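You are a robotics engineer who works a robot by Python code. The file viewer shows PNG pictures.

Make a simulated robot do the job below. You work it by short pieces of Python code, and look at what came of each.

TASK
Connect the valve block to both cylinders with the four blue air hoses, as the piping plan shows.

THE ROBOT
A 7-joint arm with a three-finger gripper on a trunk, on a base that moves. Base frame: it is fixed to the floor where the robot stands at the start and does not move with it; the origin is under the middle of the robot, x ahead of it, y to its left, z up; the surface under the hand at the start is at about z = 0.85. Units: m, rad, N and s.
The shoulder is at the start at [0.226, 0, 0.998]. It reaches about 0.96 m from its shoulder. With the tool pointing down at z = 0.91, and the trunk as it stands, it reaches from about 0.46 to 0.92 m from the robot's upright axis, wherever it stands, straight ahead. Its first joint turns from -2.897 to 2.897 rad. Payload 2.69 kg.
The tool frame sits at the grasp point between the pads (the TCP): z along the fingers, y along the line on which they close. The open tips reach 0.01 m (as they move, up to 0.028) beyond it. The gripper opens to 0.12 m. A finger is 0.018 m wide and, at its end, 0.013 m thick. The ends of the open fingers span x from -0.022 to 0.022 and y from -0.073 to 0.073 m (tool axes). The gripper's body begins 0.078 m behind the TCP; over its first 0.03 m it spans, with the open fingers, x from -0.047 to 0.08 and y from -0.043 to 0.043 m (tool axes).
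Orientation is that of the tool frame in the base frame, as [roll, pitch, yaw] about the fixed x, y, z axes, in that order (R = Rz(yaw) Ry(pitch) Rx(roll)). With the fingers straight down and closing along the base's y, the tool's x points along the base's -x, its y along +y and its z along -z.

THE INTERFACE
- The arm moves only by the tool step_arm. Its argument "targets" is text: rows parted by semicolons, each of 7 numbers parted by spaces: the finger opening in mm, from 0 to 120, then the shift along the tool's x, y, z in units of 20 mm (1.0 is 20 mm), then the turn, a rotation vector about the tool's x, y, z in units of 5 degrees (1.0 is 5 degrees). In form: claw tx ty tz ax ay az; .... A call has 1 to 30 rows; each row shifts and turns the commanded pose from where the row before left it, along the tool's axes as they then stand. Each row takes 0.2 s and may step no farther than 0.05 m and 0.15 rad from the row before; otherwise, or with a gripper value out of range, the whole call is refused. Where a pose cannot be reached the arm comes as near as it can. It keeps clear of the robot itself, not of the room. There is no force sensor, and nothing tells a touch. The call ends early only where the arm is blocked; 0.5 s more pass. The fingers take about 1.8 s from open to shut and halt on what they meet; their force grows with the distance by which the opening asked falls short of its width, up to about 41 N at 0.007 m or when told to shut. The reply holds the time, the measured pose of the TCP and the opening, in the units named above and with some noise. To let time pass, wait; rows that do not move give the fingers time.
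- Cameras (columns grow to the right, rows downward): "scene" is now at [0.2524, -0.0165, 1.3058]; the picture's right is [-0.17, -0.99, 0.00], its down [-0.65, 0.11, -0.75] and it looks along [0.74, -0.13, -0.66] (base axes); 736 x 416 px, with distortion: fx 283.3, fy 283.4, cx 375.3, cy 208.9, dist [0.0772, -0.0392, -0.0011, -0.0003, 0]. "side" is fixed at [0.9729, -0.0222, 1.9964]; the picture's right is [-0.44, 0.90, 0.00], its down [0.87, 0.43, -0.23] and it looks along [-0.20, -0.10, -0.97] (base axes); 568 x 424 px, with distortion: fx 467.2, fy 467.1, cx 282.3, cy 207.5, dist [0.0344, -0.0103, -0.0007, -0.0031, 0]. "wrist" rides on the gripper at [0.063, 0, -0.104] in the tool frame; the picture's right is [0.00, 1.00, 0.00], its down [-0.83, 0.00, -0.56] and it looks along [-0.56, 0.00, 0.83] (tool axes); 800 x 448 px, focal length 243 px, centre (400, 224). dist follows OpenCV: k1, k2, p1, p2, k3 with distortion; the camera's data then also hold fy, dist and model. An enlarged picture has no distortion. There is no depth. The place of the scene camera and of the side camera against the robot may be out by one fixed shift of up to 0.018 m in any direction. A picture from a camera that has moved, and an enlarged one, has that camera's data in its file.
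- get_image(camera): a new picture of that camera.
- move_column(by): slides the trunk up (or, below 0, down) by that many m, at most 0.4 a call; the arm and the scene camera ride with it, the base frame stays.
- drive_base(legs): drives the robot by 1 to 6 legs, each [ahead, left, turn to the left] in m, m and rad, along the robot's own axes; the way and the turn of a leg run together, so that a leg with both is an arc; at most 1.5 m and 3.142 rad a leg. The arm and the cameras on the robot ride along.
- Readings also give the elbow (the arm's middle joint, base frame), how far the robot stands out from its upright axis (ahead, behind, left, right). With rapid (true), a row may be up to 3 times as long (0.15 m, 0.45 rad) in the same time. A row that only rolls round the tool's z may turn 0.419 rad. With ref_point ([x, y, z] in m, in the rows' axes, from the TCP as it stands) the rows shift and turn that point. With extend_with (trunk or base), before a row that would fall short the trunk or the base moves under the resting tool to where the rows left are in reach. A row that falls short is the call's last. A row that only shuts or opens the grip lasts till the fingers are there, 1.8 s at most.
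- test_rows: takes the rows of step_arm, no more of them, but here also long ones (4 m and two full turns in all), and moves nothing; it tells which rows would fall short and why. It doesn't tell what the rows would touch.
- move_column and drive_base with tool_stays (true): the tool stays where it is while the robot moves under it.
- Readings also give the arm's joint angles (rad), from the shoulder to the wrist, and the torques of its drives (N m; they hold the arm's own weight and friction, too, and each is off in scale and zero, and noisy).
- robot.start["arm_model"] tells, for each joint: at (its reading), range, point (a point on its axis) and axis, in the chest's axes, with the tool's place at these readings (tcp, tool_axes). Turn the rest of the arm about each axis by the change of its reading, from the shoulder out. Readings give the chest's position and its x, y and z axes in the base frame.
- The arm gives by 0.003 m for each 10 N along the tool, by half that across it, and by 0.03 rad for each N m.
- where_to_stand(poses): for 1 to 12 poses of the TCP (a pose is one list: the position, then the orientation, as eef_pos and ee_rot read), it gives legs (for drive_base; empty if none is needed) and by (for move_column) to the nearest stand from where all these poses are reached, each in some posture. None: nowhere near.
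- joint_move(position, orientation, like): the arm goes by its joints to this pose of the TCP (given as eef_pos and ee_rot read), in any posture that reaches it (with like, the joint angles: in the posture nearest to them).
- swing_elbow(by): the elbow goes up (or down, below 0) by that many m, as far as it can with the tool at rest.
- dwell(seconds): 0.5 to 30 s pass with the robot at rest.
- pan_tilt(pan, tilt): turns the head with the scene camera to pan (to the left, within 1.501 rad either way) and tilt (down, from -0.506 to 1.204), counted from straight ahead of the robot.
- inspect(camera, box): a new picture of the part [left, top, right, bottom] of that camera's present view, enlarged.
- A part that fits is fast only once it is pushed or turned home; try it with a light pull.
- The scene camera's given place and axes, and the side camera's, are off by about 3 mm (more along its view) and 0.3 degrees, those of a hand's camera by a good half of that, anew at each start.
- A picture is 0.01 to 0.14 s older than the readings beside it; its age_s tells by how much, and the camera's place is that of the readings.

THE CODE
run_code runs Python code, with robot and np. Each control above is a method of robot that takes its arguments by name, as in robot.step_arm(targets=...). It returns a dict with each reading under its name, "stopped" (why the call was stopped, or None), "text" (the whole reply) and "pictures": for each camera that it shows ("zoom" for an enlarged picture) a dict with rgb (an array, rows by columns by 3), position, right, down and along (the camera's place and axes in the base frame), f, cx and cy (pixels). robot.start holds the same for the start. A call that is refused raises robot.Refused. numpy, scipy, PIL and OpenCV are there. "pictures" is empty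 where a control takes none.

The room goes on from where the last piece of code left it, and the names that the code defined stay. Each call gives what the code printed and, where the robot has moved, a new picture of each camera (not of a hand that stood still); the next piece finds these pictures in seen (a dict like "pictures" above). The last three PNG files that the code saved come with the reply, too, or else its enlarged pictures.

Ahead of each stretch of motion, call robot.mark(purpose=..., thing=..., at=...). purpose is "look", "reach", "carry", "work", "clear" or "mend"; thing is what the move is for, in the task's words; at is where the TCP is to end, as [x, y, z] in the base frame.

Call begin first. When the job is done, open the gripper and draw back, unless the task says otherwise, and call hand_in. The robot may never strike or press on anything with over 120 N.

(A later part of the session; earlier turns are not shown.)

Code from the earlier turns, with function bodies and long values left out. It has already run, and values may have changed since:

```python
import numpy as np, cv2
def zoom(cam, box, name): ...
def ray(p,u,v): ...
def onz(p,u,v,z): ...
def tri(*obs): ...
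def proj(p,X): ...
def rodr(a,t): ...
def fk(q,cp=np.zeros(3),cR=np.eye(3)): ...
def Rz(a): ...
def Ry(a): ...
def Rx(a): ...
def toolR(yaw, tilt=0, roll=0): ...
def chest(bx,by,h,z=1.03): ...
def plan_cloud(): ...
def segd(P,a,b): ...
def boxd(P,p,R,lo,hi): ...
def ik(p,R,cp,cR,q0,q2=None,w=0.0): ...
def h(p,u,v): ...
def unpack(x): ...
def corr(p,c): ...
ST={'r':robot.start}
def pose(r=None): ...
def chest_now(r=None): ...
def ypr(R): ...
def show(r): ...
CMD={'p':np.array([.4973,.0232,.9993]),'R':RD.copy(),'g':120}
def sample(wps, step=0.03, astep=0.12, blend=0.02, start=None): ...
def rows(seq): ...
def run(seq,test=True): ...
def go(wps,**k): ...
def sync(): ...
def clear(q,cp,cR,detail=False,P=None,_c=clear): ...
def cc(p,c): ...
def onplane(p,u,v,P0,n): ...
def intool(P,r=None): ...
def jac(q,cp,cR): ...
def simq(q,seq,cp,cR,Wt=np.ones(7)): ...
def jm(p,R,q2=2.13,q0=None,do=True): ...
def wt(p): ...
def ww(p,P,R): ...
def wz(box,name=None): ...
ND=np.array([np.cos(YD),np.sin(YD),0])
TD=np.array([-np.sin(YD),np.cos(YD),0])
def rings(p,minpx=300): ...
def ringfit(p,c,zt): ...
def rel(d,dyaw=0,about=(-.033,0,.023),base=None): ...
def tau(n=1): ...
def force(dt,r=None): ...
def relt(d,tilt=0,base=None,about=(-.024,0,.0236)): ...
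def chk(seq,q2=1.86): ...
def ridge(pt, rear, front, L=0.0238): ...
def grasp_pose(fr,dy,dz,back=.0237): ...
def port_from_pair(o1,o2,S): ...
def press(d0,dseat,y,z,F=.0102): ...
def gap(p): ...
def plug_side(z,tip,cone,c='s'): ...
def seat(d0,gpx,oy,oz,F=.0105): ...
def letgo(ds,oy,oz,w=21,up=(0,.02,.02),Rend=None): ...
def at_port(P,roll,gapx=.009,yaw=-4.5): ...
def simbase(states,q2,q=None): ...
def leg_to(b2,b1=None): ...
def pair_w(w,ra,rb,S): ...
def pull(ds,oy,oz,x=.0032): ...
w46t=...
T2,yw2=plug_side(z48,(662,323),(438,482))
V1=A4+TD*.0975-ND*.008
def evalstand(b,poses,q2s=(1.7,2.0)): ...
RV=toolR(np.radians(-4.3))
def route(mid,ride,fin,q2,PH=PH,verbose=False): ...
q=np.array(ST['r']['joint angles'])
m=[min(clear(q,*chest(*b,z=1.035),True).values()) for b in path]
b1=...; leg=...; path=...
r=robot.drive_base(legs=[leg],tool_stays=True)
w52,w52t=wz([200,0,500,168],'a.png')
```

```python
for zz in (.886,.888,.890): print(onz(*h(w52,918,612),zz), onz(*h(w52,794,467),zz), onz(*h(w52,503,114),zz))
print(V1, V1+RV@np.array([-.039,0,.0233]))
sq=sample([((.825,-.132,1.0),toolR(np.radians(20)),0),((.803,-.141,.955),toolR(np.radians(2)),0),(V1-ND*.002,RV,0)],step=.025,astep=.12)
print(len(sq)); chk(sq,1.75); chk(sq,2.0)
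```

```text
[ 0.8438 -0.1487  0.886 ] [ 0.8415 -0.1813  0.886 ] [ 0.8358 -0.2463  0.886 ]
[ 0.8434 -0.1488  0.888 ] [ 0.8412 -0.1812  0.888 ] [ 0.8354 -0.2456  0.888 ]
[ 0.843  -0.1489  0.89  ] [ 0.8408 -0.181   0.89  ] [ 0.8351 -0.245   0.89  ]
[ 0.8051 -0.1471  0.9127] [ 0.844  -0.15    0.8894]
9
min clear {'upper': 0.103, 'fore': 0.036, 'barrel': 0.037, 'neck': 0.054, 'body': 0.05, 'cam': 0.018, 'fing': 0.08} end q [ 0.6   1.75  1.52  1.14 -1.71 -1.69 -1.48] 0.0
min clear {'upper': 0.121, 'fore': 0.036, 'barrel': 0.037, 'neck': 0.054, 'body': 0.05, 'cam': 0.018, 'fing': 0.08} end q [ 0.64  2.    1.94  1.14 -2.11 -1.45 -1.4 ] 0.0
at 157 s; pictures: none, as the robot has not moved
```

```python
Vp=V1-ND*.002+TD*.0005
sq=sample([((.832,-.13,1.0),toolR(np.radians(24)),0),((.812,-.139,.965),toolR(np.radians(8)),0),((.802,-.145,.94),toolR(np.radians(-2)),0),(Vp,RV,0)],step=.022,astep=.12,blend=.012)
m=min(chk(sq,1.75),chk(sq,2.0))
for p_,R_,g in sq: print(p_.round(3),(p_+R_@np.array([-.034,0,.026])).round(3))
if m>.02:
    r=run(sq); w53,w53t=wz([333,185,467,260],'a.png'); print(rings(w53))
```

```text
min clear {'upper': 0.103, 'fore': 0.036, 'barrel': 0.037, 'neck': 0.054, 'body': 0.051, 'cam': 0.023, 'fing': 0.08} end q [ 0.6   1.75  1.52  1.14 -1.71 -1.69 -1.48] 0.0
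min clear {'upper': 0.122, 'fore': 0.036, 'barrel': 0.037, 'neck': 0.054, 'body': 0.051, 'cam': 0.023, 'fing': 0.08} end q [ 0.64  2.    1.93  1.14 -2.11 -1.45 -1.4 ] 0.0
[ 0.835 -0.12   1.048] [ 0.86  -0.097  1.022]
[ 0.834 -0.123  1.031] [ 0.861 -0.103  1.005]
[ 0.833 -0.127  1.015] [ 0.862 -0.11   0.989]
[ 0.83  -0.13   0.999] [ 0.862 -0.117  0.973]
[ 0.824 -0.134  0.985] [ 0.856 -0.124  0.959]
[ 0.816 -0.137  0.972] [ 0.849 -0.131  0.946]
[ 0.809 -0.141  0.957] [ 0.843 -0.138  0.931]
[ 0.804 -0.144  0.941] [ 0.838 -0.145  0.915]
[ 0.803 -0.146  0.923] [ 0.837 -0.148  0.897]
[ 0.803 -0.146  0.913] [ 0.837 -0.149  0.887]
t 159.3 stopped None p [ 0.8025 -0.1443  0.9129] yaw/tilt/roll [-4.27  0.    0.09] w 0.0147
  q [ 0.6    1.784  1.571  1.136 -1.763 -1.662 -1.477] elbow [0.7586, 0.2131, 1.114] trunk [-0.613, 0.0] base [0.2292, 0.335, 0.188]
  tau [-0.6, 20.38, -10.54, -0.95, 0.02, 0.17, -0.11] clear {'upper': 0.12, 'fore': 0.035, 'barrel': 0.037, 'neck': 0.053, 'body': 0.062, 'cam': 0.038, 'fing': 0.08}
  err [-0.0006  0.0021  0.0002] [ 0.09 -0.01  0.03]
[(np.float64(380.44), np.float64(367.85), 2480, 12241)]
at 159 s; pictures: scene, wrist, side, a.png
```

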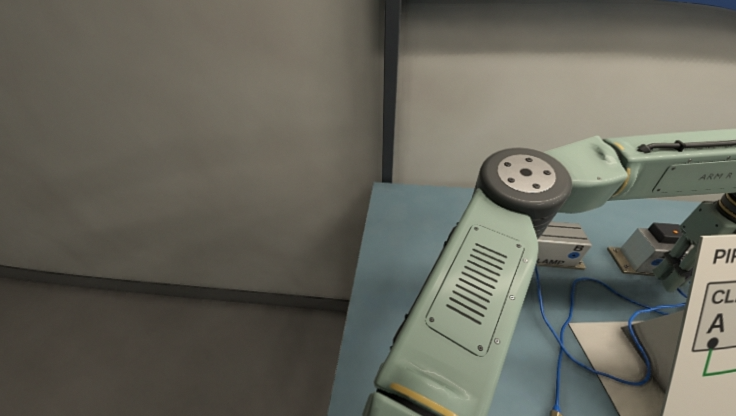

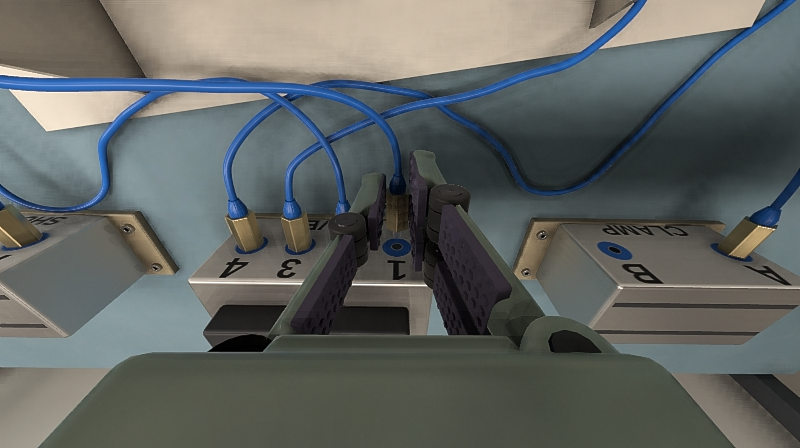

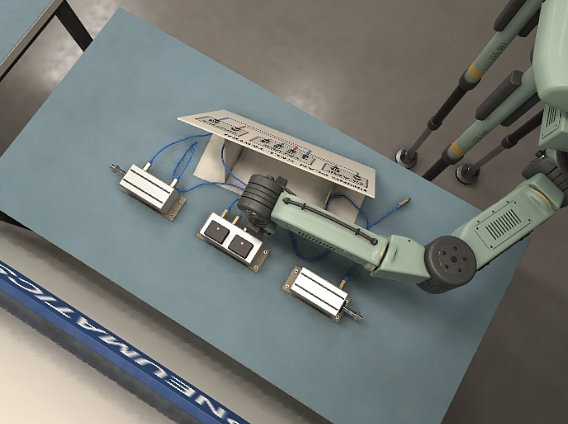

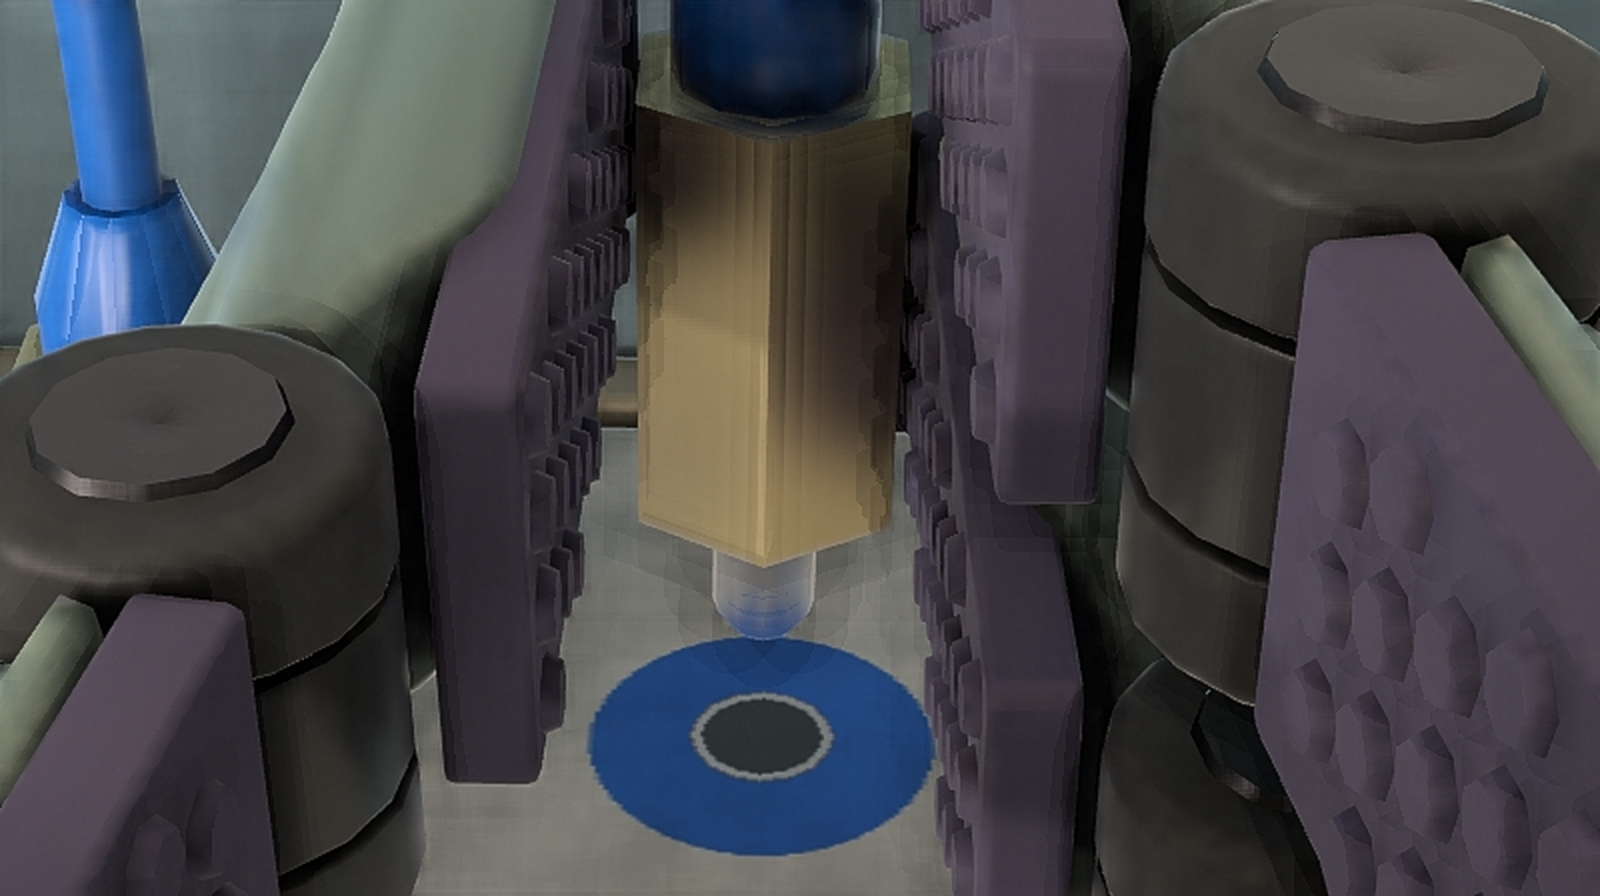

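```python
fr,re,dy=ridge(w53t,(771,143),(765,566)); print(fr,re,dy)
print('port',onz(*h(w53t,761,736),.023))
print('ref',ridge(w46t,(774,168),(767,584)),onz(*h(w46t,779,724),.0227))
# scale from the port pitch as a cross-check
w54,w54t=wz([200,180,440,315],'a.png')
```

```text
[-0.023  -0.0003  0.0148] [0.0008 0.0001 0.0148] -0.8602370018331595
port [-0.0406 -0.0007  0.023 ]
ref (array([-0.0247, -0.0002,  0.0156]), array([-0.0009,  0.0002,  0.0156]), np.float64(-0.9580150625487208)) [-0.0395  0.0003  0.0227]
at 159 s; pictures: a.png
```

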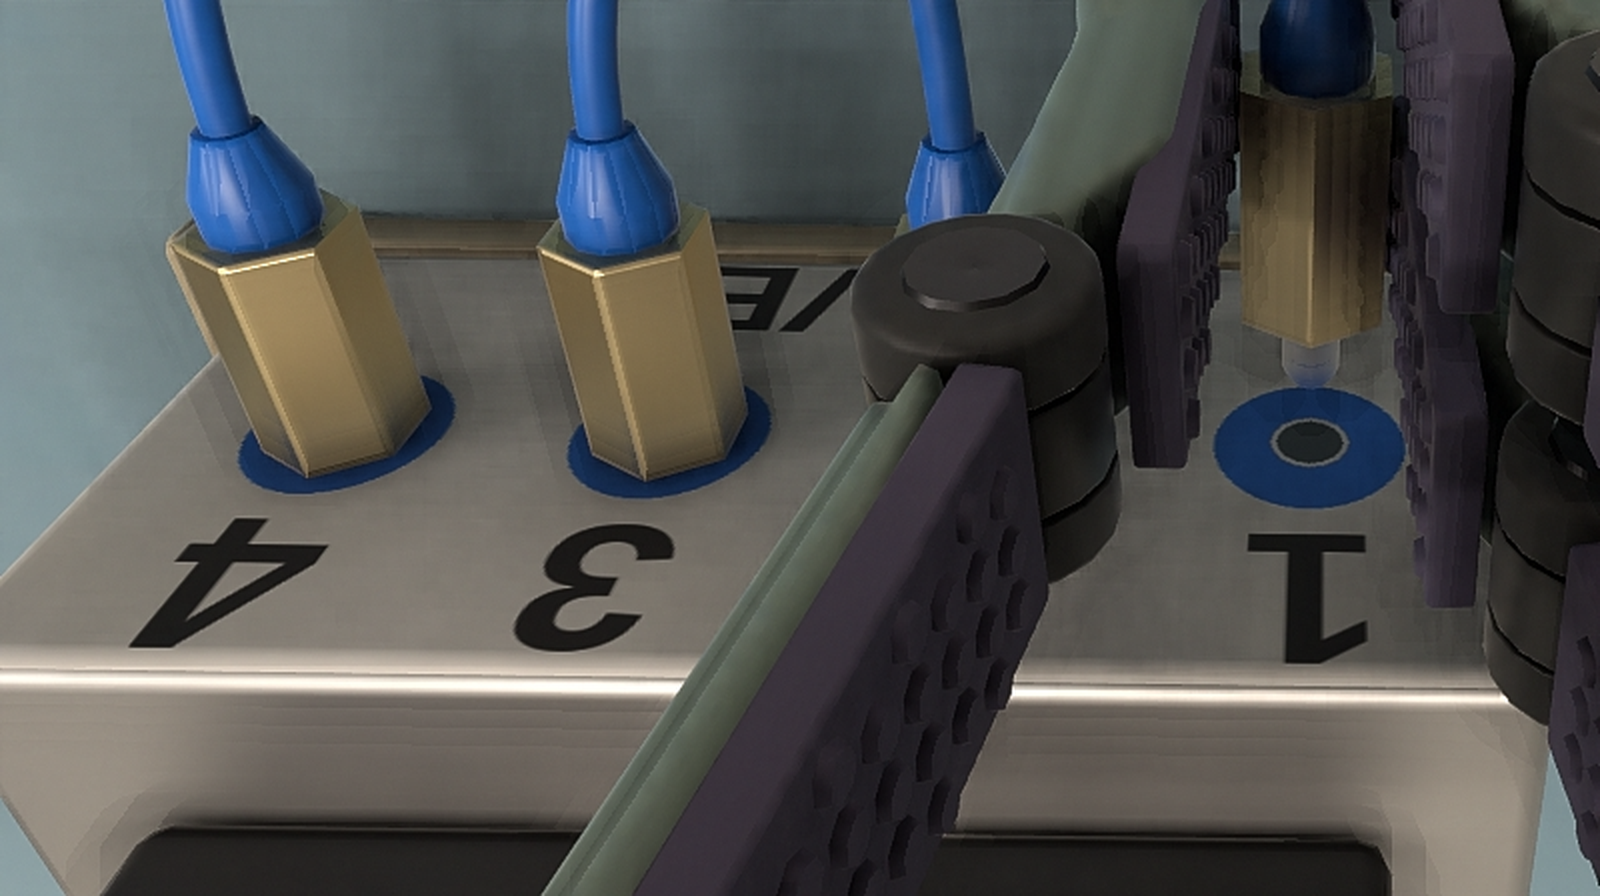

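```python
robot.mark(purpose="work",thing="push the hose's plug into valve port 1",at=[0.82,-0.148,0.913])
T0=tau(); B=(CMD['p'].copy(),CMD['R'].copy())
oy,oz,g0=-.0002,.0002,.0066
r=run([(*rel([-.003,oy,oz],base=B),0),(*rel([-g0+.0005,oy,oz],base=B),0),(*rel([-g0-.0028,oy,oz],base=B),0)])
print(force(tau()-T0)); w,_=wz([333,185,467,260],'a.png'); print(gap(w))
```

```text
t 160.3 stopped None p [ 0.8112 -0.1458  0.9129] yaw/tilt/roll [-4.5   0.11  0.32] w 0.0147
  q [ 0.611  1.777  1.573  1.094 -1.758 -1.67  -1.44 ] elbow [0.7599, 0.206, 1.1123] trunk [-0.613, 0.0] base [0.2291, 0.3351, 0.188]
  tau [-0.2, 20.6, -10.09, -1.26, 0.39, 0.84, 0.02] clear {'upper': 0.117, 'fore': 0.037, 'barrel': 0.045, 'neck': 0.063, 'body': 0.071, 'cam': 0.046, 'fing': 0.087}
  err [-0.0013  0.0015  0.0004] [ 0.33  0.09 -0.2 ]
[-1.8 -2.5  0.9]
(np.int64(570), np.int64(734), np.int64(164))
at 160 s; pictures: scene, wrist, side, a.png
```

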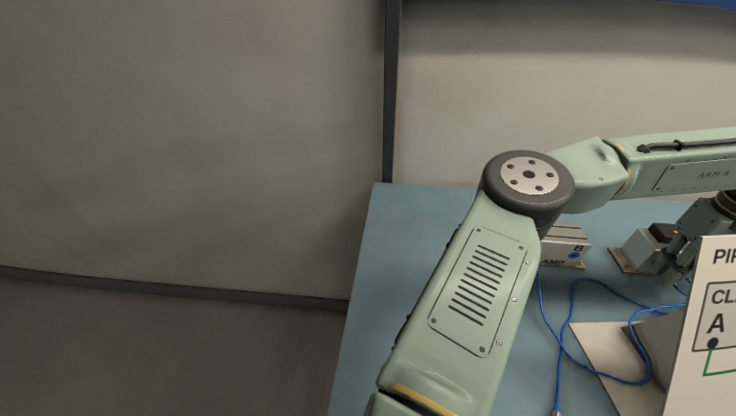

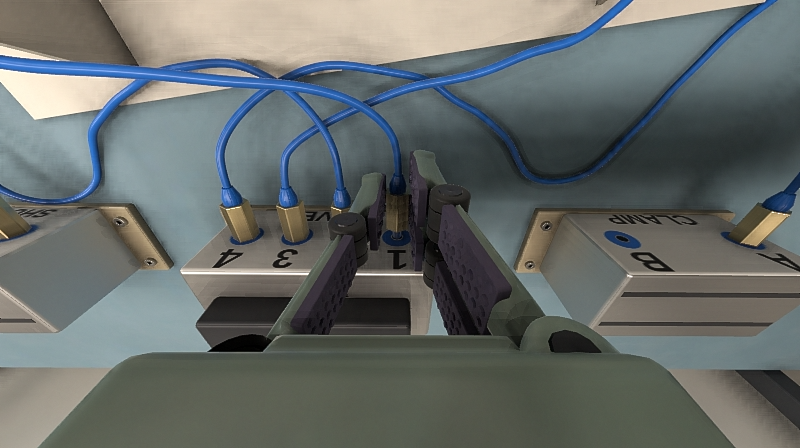

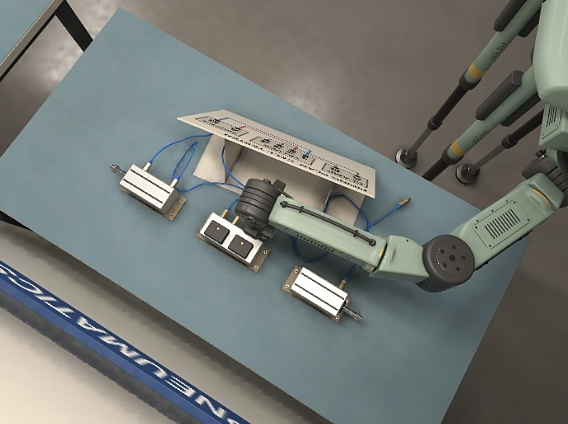

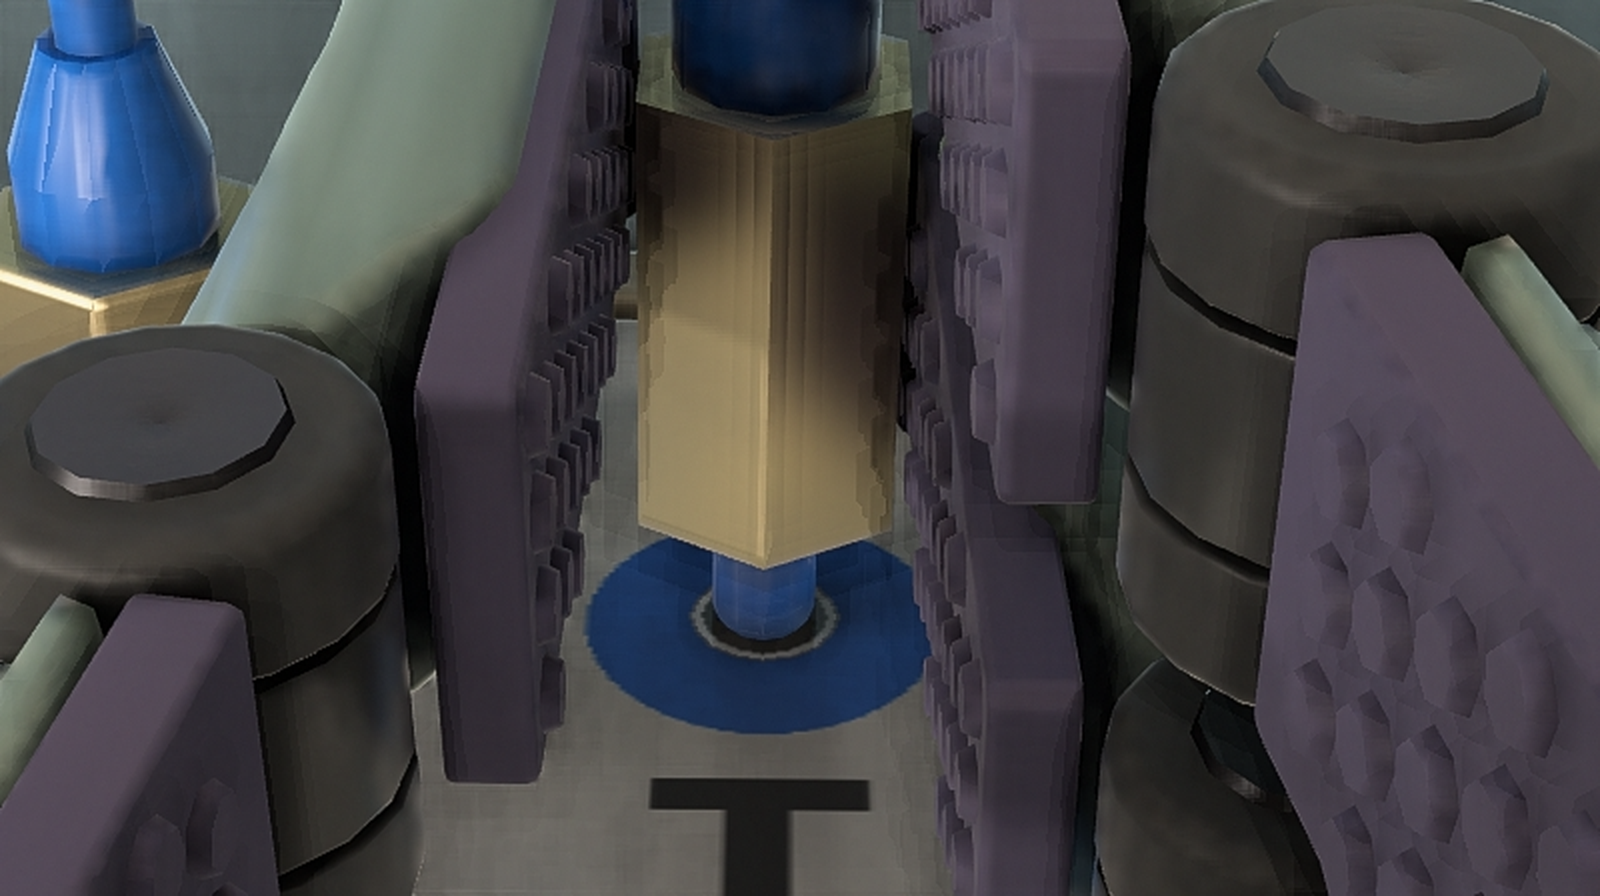

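```python
oz=-.0001
ds,f,g=seat(g0+.0028,162,oy,oz)
```

```text
t 161.6 stopped None p [ 0.8211 -0.1484  0.9136] yaw/tilt/roll [-4.45  0.34  0.55] w 0.0147
  q [ 0.627  1.772  1.573  1.042 -1.751 -1.682 -1.405] elbow [0.7562, 0.1993, 1.1055] trunk [-0.613, 0.0] base [0.2289, 0.3351, 0.188]
  tau [-5.91, 23.89, -8.87, -7.48, 4.78, 3.23, 0.26] clear {'upper': 0.111, 'fore': 0.039, 'barrel': 0.054, 'neck': 0.072, 'body': 0.078, 'cam': 0.053, 'fing': 0.095}
  err [-0.0092 -0.0005  0.0013] [ 0.66  1.4  -0.14]
pressed [-20.2  -9.   -0.1] (np.int64(568), np.int64(596), np.int64(28))
at 162 s; pictures: scene, wrist, side, a.png
```

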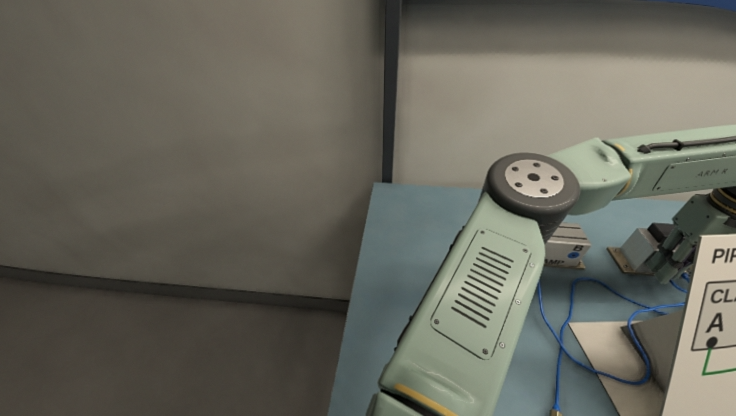

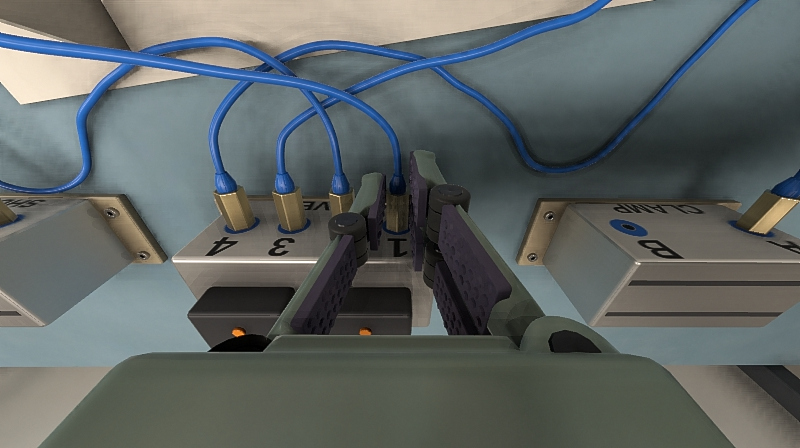

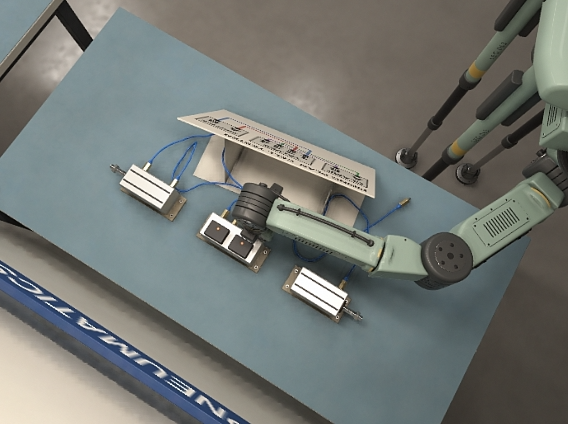

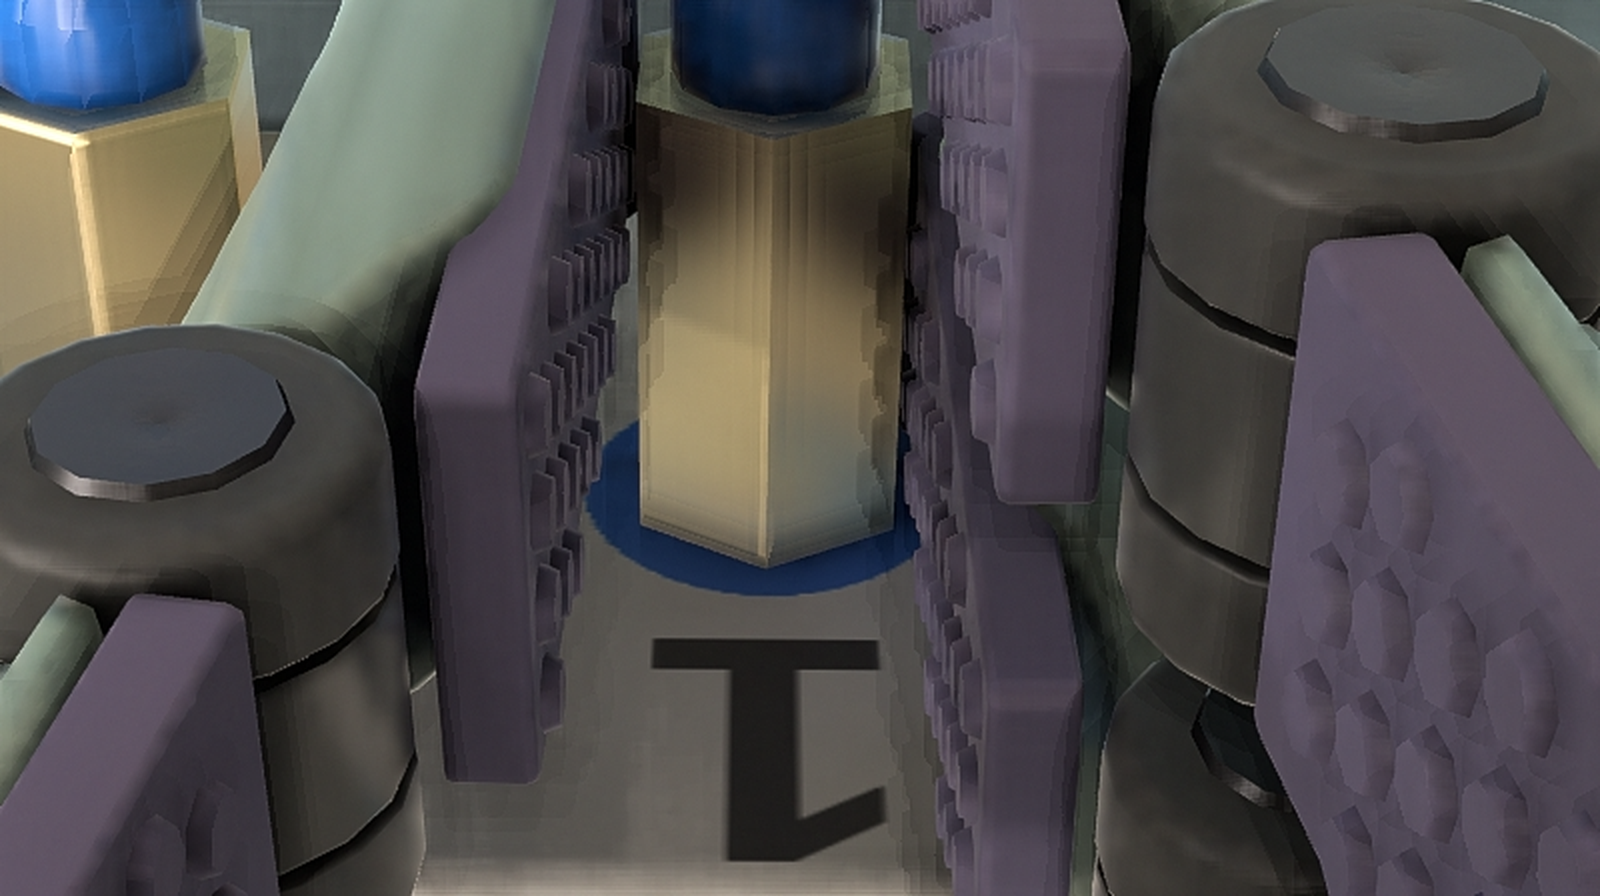

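```python
robot.mark(purpose="work",thing="light pull on the plug in valve port 1",at=[0.818,-0.148,0.913])
f,g=pull(ds,oy,oz,x=.0022)
w55,w55t=wz([560,170,800,305],'a.png'); print(rings(w55))
```

```text
t 162.2 stopped None p [ 0.8208 -0.1484  0.9133] yaw/tilt/roll [-4.16 -0.4   0.21] w 0.0147
  q [ 0.616  1.772  1.567  1.07  -1.738 -1.676 -1.428] elbow [0.7584, 0.2011, 1.1049] trunk [-0.613, 0.0] base [0.2295, 0.3349, 0.19]
  tau [1.89, 20.87, -10.49, 0.63, -0.92, 0.34, -0.04] clear {'upper': 0.116, 'fore': 0.04, 'barrel': 0.051, 'neck': 0.07, 'body': 0.079, 'cam': 0.054, 'fing': 0.094}
  err [ 0.0027 -0.0007  0.0005] [ 0.17 -0.51  0.14]
pulled [ 3.6 -1.2 -0.2] (np.int64(568), np.int64(598), np.int64(30))
[(np.float64(231.2), np.float64(195.11), 754, 3568)]
at 162 s; pictures: scene, wrist, side, b.png, a.png
```

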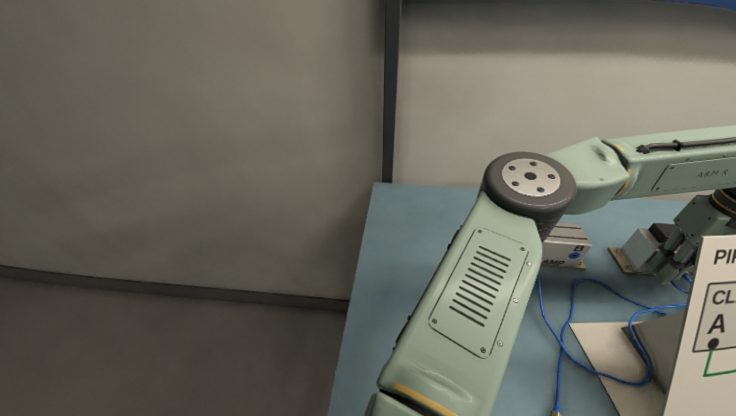

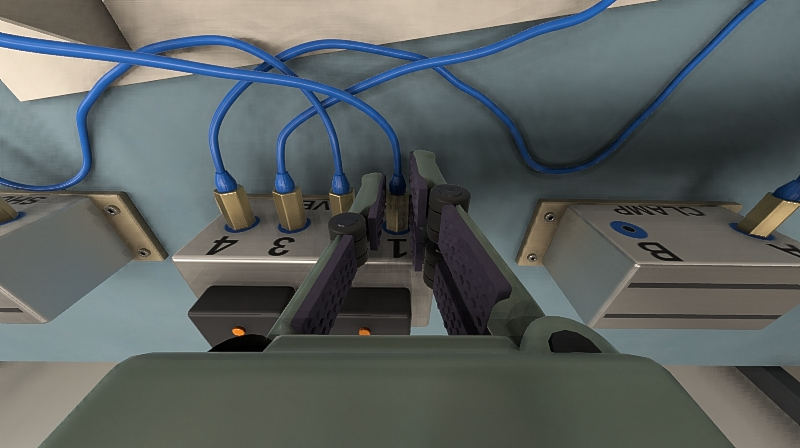

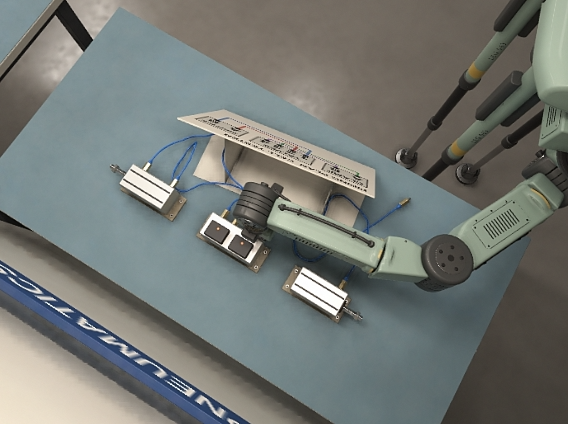

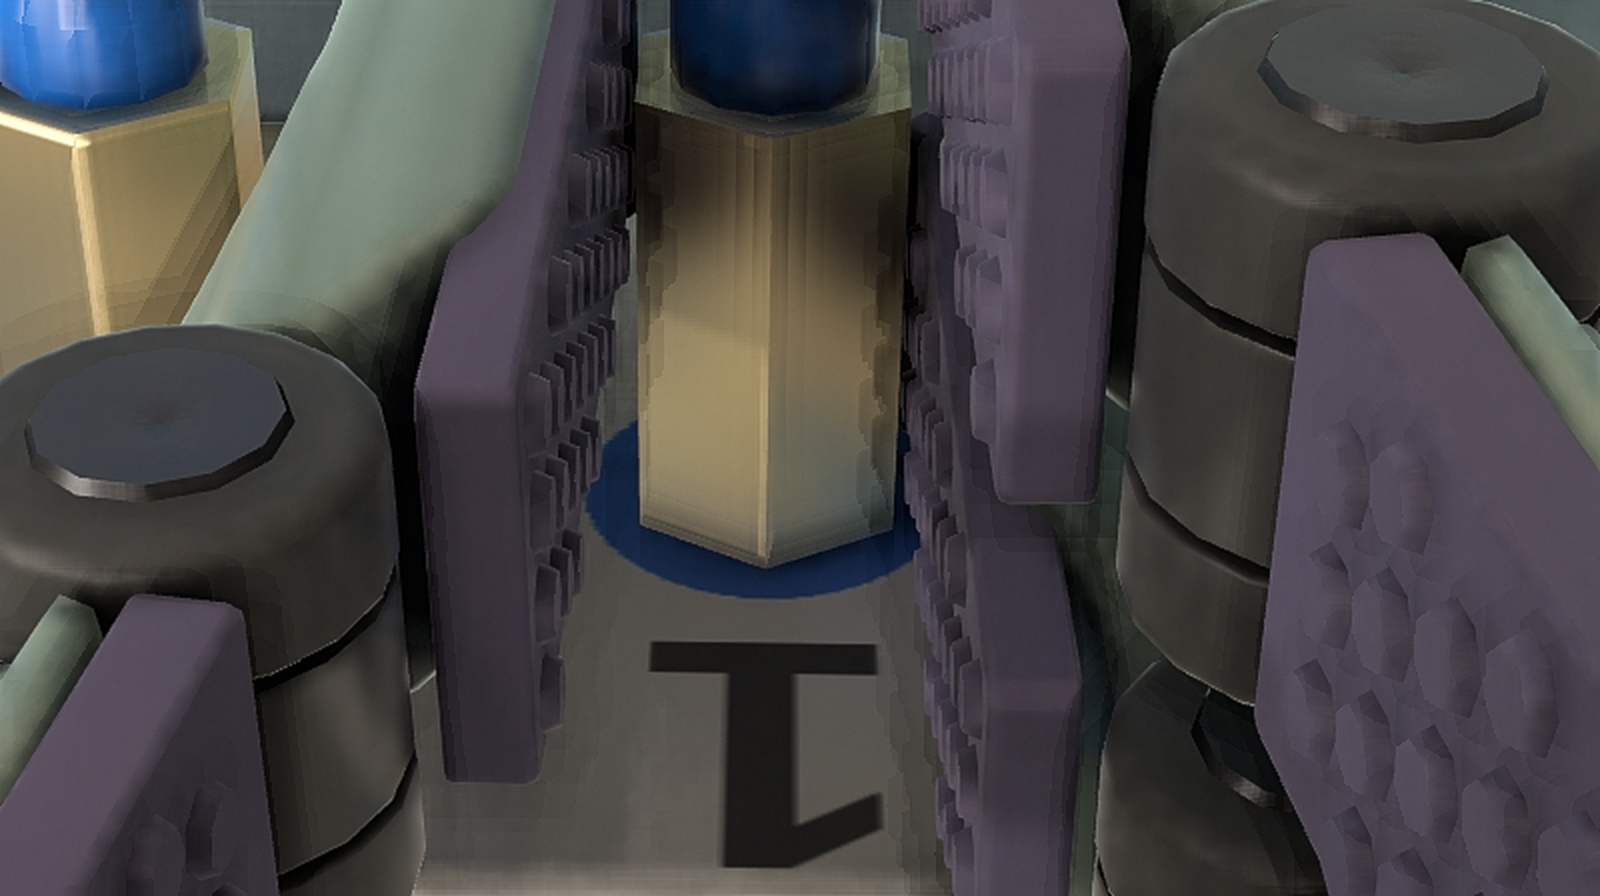

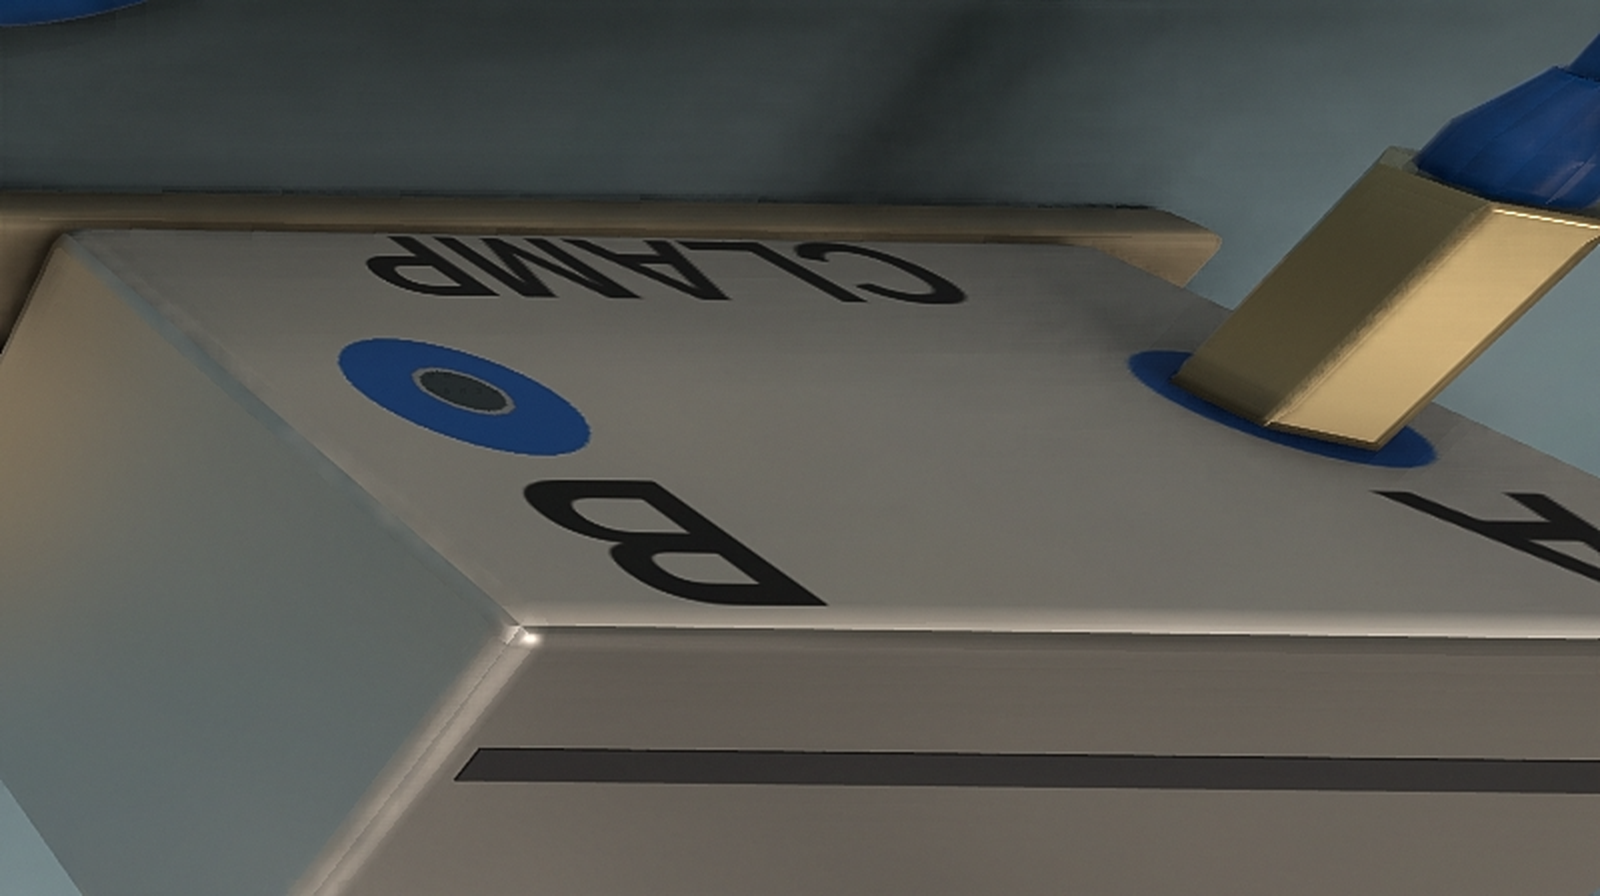

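```python
for zz in (.886,.888,.890): print('CLAMP B',onz(w55,231.2,195.1,zz))
print('valve1 here',CMD['p']+CMD['R']@np.array([-.0233-.0022,0,.023]))
s1=letgo(ds+.0005,oy,oz,w=21,up=(-.002,.03,.02),Rend=toolR(np.radians(-10)))
H=np.array([T2[0]+.003,T2[1]+.0025,.913]); RH=toolR(yw2)
s2=sample([((.815,-.01,.975),toolR(np.radians(-55)),30),((.765,.115,.975),toolR(np.radians(-118)),30),((.645,.14,.955),toolR(np.radians(-188)),30),(H,RH,30)],start=s1[-1],step=.035,astep=.145,blend=.03)
print(len(s1),len(s2)); chk(s1+s2,1.75); chk(s1+s2,2.0)
print(robot.test_rows(targets=rows((s1+s2)[:30]))['text'])
sub=(s1+s2); sub=sub[:6]+sub[7::2]+[sub[-1]]
print(robot.test_rows(targets=rows(sub))['text'])
```

```text
CLAMP B [0.8575 0.0007 0.886 ]
CLAMP B [ 0.8559 -0.0015  0.888 ]
CLAMP B [ 0.8544 -0.0036  0.89  ]
valve1 here [ 0.8434 -0.1497  0.8898]
6 25
min clear {'upper': 0.115, 'fore': 0.041, 'barrel': 0.053, 'neck': 0.044, 'body': 0.019, 'cam': 0.031, 'fing': 0.038} end q [-0.03  1.75  1.24  2.43 -1.94 -1.64  1.4 ] 0.0
min clear {'upper': 0.114, 'fore': 0.039, 'barrel': 0.053, 'neck': 0.044, 'body': 0.018, 'cam': 0.031, 'fing': 0.038} end q [-0.11  2.    1.32  2.43 -2.04 -1.41  1.51] 0.0
every row is in reach
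every row is in reach
at 162 s; pictures: scene, wrist, side
```

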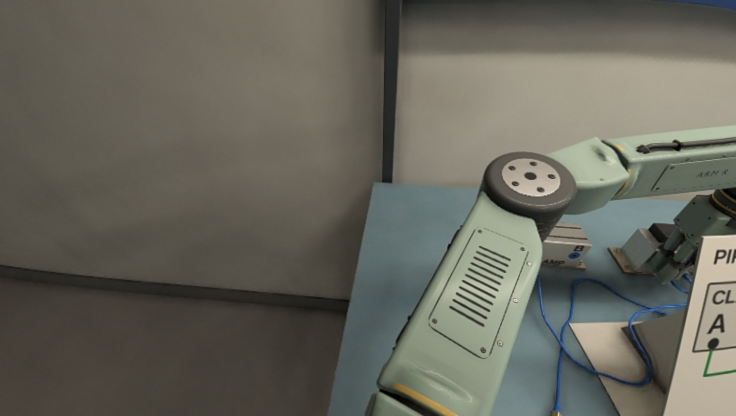

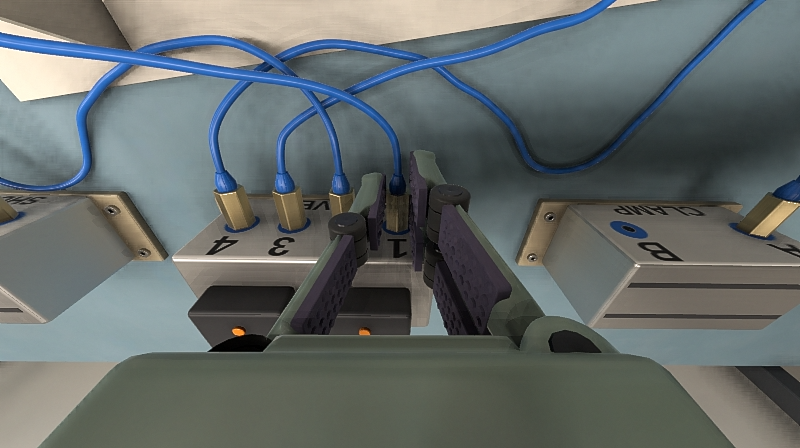

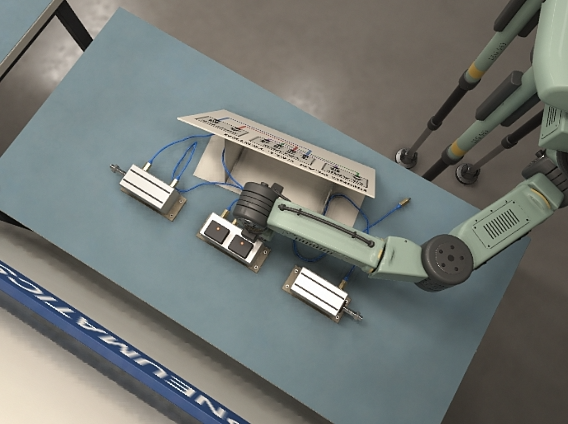

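```python
s2=sample([((.825,-.005,.972),toolR(np.radians(-55)),30),((.78,.135,.97),toolR(np.radians(-118)),30),((.645,.158,.95),toolR(np.radians(-188)),30),(H,RH,30)],start=s1[-1],step=.035,astep=.145,blend=.03)
m=min(chk(s1+s2,1.75),chk(s1+s2,2.0)); print(len(s2))
if m>.028:
    robot.mark(purpose="clear",thing="plug in valve port 1",at=[float(x) for x in s1[-1][0]])
    r=run(s1)
    robot.mark(purpose="reach",thing="free end of the valve 4 hose",at=[float(H[0]),float(H[1]),0.879])
    r=run(s2)
    w,wt_=wz([310,120,490,220],'a.png')
```

```text
min clear {'upper': 0.115, 'fore': 0.041, 'barrel': 0.053, 'neck': 0.055, 'body': 0.027, 'cam': 0.031, 'fing': 0.038} end q [-0.03  1.75  1.24  2.43 -1.94 -1.64  1.4 ] 0.0
min clear {'upper': 0.114, 'fore': 0.039, 'barrel': 0.053, 'neck': 0.055, 'body': 0.027, 'cam': 0.031, 'fing': 0.038} end q [-0.11  2.    1.32  2.43 -2.04 -1.41  1.51] 0.0
25
at 162 s; pictures: none, as the robot has not moved
```

```python
cp,cR=chest_now(); q=np.array(ST['r']['joint angles'])
for pp,RR,g in s1+s2+[(H-[0,0,.034],RH,0)]:
    q,e=ik(pp,RR,cp,cR,q,q2=1.86); d=clear(q,cp,cR,True); print(pp.round(3),ypr(RR)[0].round(0),min(d,key=d.get),min(d.values()),q[3].round(2))
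```

```text
[ 0.822 -0.148  0.913] -4.0 fore 0.04 1.06
[ 0.822 -0.148  0.913] -4.0 fore 0.04 1.06
[ 0.82  -0.148  0.922] -4.0 fore 0.041 1.06
[ 0.818 -0.139  0.936] -6.0 cam 0.041 1.09
[ 0.816 -0.125  0.947] -9.0 cam 0.034 1.15
[ 0.816 -0.117  0.953] -10.0 cam 0.032 1.18
[ 0.817 -0.107  0.954] -14.0 cam 0.031 1.22
[ 0.818 -0.086  0.958] -22.0 cam 0.034 1.3
[ 0.82  -0.066  0.962] -31.0 cam 0.038 1.37
[ 0.822 -0.045  0.965] -39.0 cam 0.045 1.43
[ 0.823 -0.024  0.969] -47.0 cam 0.054 1.49
[ 0.823 -0.004  0.971] -56.0 body 0.06 1.55
[0.819 0.015 0.972] -64.0 body 0.06 1.62
[0.813 0.033 0.971] -72.0 body 0.063 1.69
[0.807 0.051 0.971] -80.0 body 0.066 1.75
[0.801 0.07  0.971] -89.0 body 0.06 1.81
[0.795 0.088 0.971] -97.0 body 0.048 1.87
[0.789 0.107 0.97 ] -105.0 body 0.046 1.93
[0.783 0.124 0.97 ] -113.0 body 0.06 1.98
[0.772 0.135 0.969] -122.0 body 0.069 2.03
[0.757 0.139 0.967] -130.0 body 0.063 2.08
[0.741 0.142 0.964] -138.0 body 0.05 2.13
[0.725 0.144 0.962] -147.0 body 0.04 2.17
[0.709 0.147 0.959] -155.0 body 0.044 2.22
[0.693 0.15  0.957] -163.0 body 0.052 2.26
[0.677 0.153 0.955] -171.0 fing 0.061 2.3
[0.661 0.155 0.952] -180.0 fing 0.066 2.34
[0.645 0.154 0.947] 172.0 body 0.062 2.38
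[0.629 0.146 0.935] 164.0 body 0.049 2.4
[0.614 0.135 0.92 ] 155.0 body 0.034 2.42
[0.606 0.129 0.913] 151.0 body 0.027 2.43
[0.606 0.129 0.879] 151.0 body 0.027 2.46
at 162 s; pictures: none, as the robot has not moved
```

```python
robot.mark(purpose="clear",thing="plug in valve port 1",at=[float(x) for x in s1[-1][0]])
r=run(s1)
robot.mark(purpose="reach",thing="free end of the valve 4 hose",at=[float(H[0]),float(H[1]),0.879])
r=run(s2)
w,wt_=wz([310,120,490,220],'a.png')
```

```text
t 164.1 stopped None p [ 0.8155 -0.1179  0.9528] yaw/tilt/roll [-9.95  0.06 -0.03] w 0.0299
  q [ 0.527  1.82   1.508  1.18  -1.78  -1.721 -1.361] elbow [0.7689, 0.2367, 1.1289] trunk [-0.613, 0.0] base [0.2292, 0.335, 0.188]
  tau [0.04, 19.59, -10.03, -1.47, -0.06, -0.04, 0.0] clear {'upper': 0.147, 'fore': 0.057, 'barrel': 0.071, 'neck': 0.068, 'body': 0.053, 'cam': 0.03, 'fing': 0.092}
  err [-0.0003 -0.0007  0.0001] [-0.02  0.06  0.05]
t 169.6 stopped None p [0.6052 0.128  0.9141] yaw/tilt/roll [151.41   0.06  -0.32] w 0.0299
  q [-0.012  1.696  1.232  2.428 -1.911 -1.696  1.377] elbow [0.8071, 0.4215, 1.0963] trunk [-0.613, 0.0] base [0.2292, 0.3351, 0.188]
  tau [-0.63, 10.17, -8.78, -2.2, 0.16, 0.22, -0.06] clear {'upper': 0.303, 'fore': 0.079, 'barrel': 0.064, 'neck': 0.055, 'body': 0.026, 'cam': 0.031, 'fing': 0.037}
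  err [-0.0009 -0.001   0.0011] [ 0.25 -0.2   0.12]
at 170 s; pictures: scene, wrist, side, a.png
```

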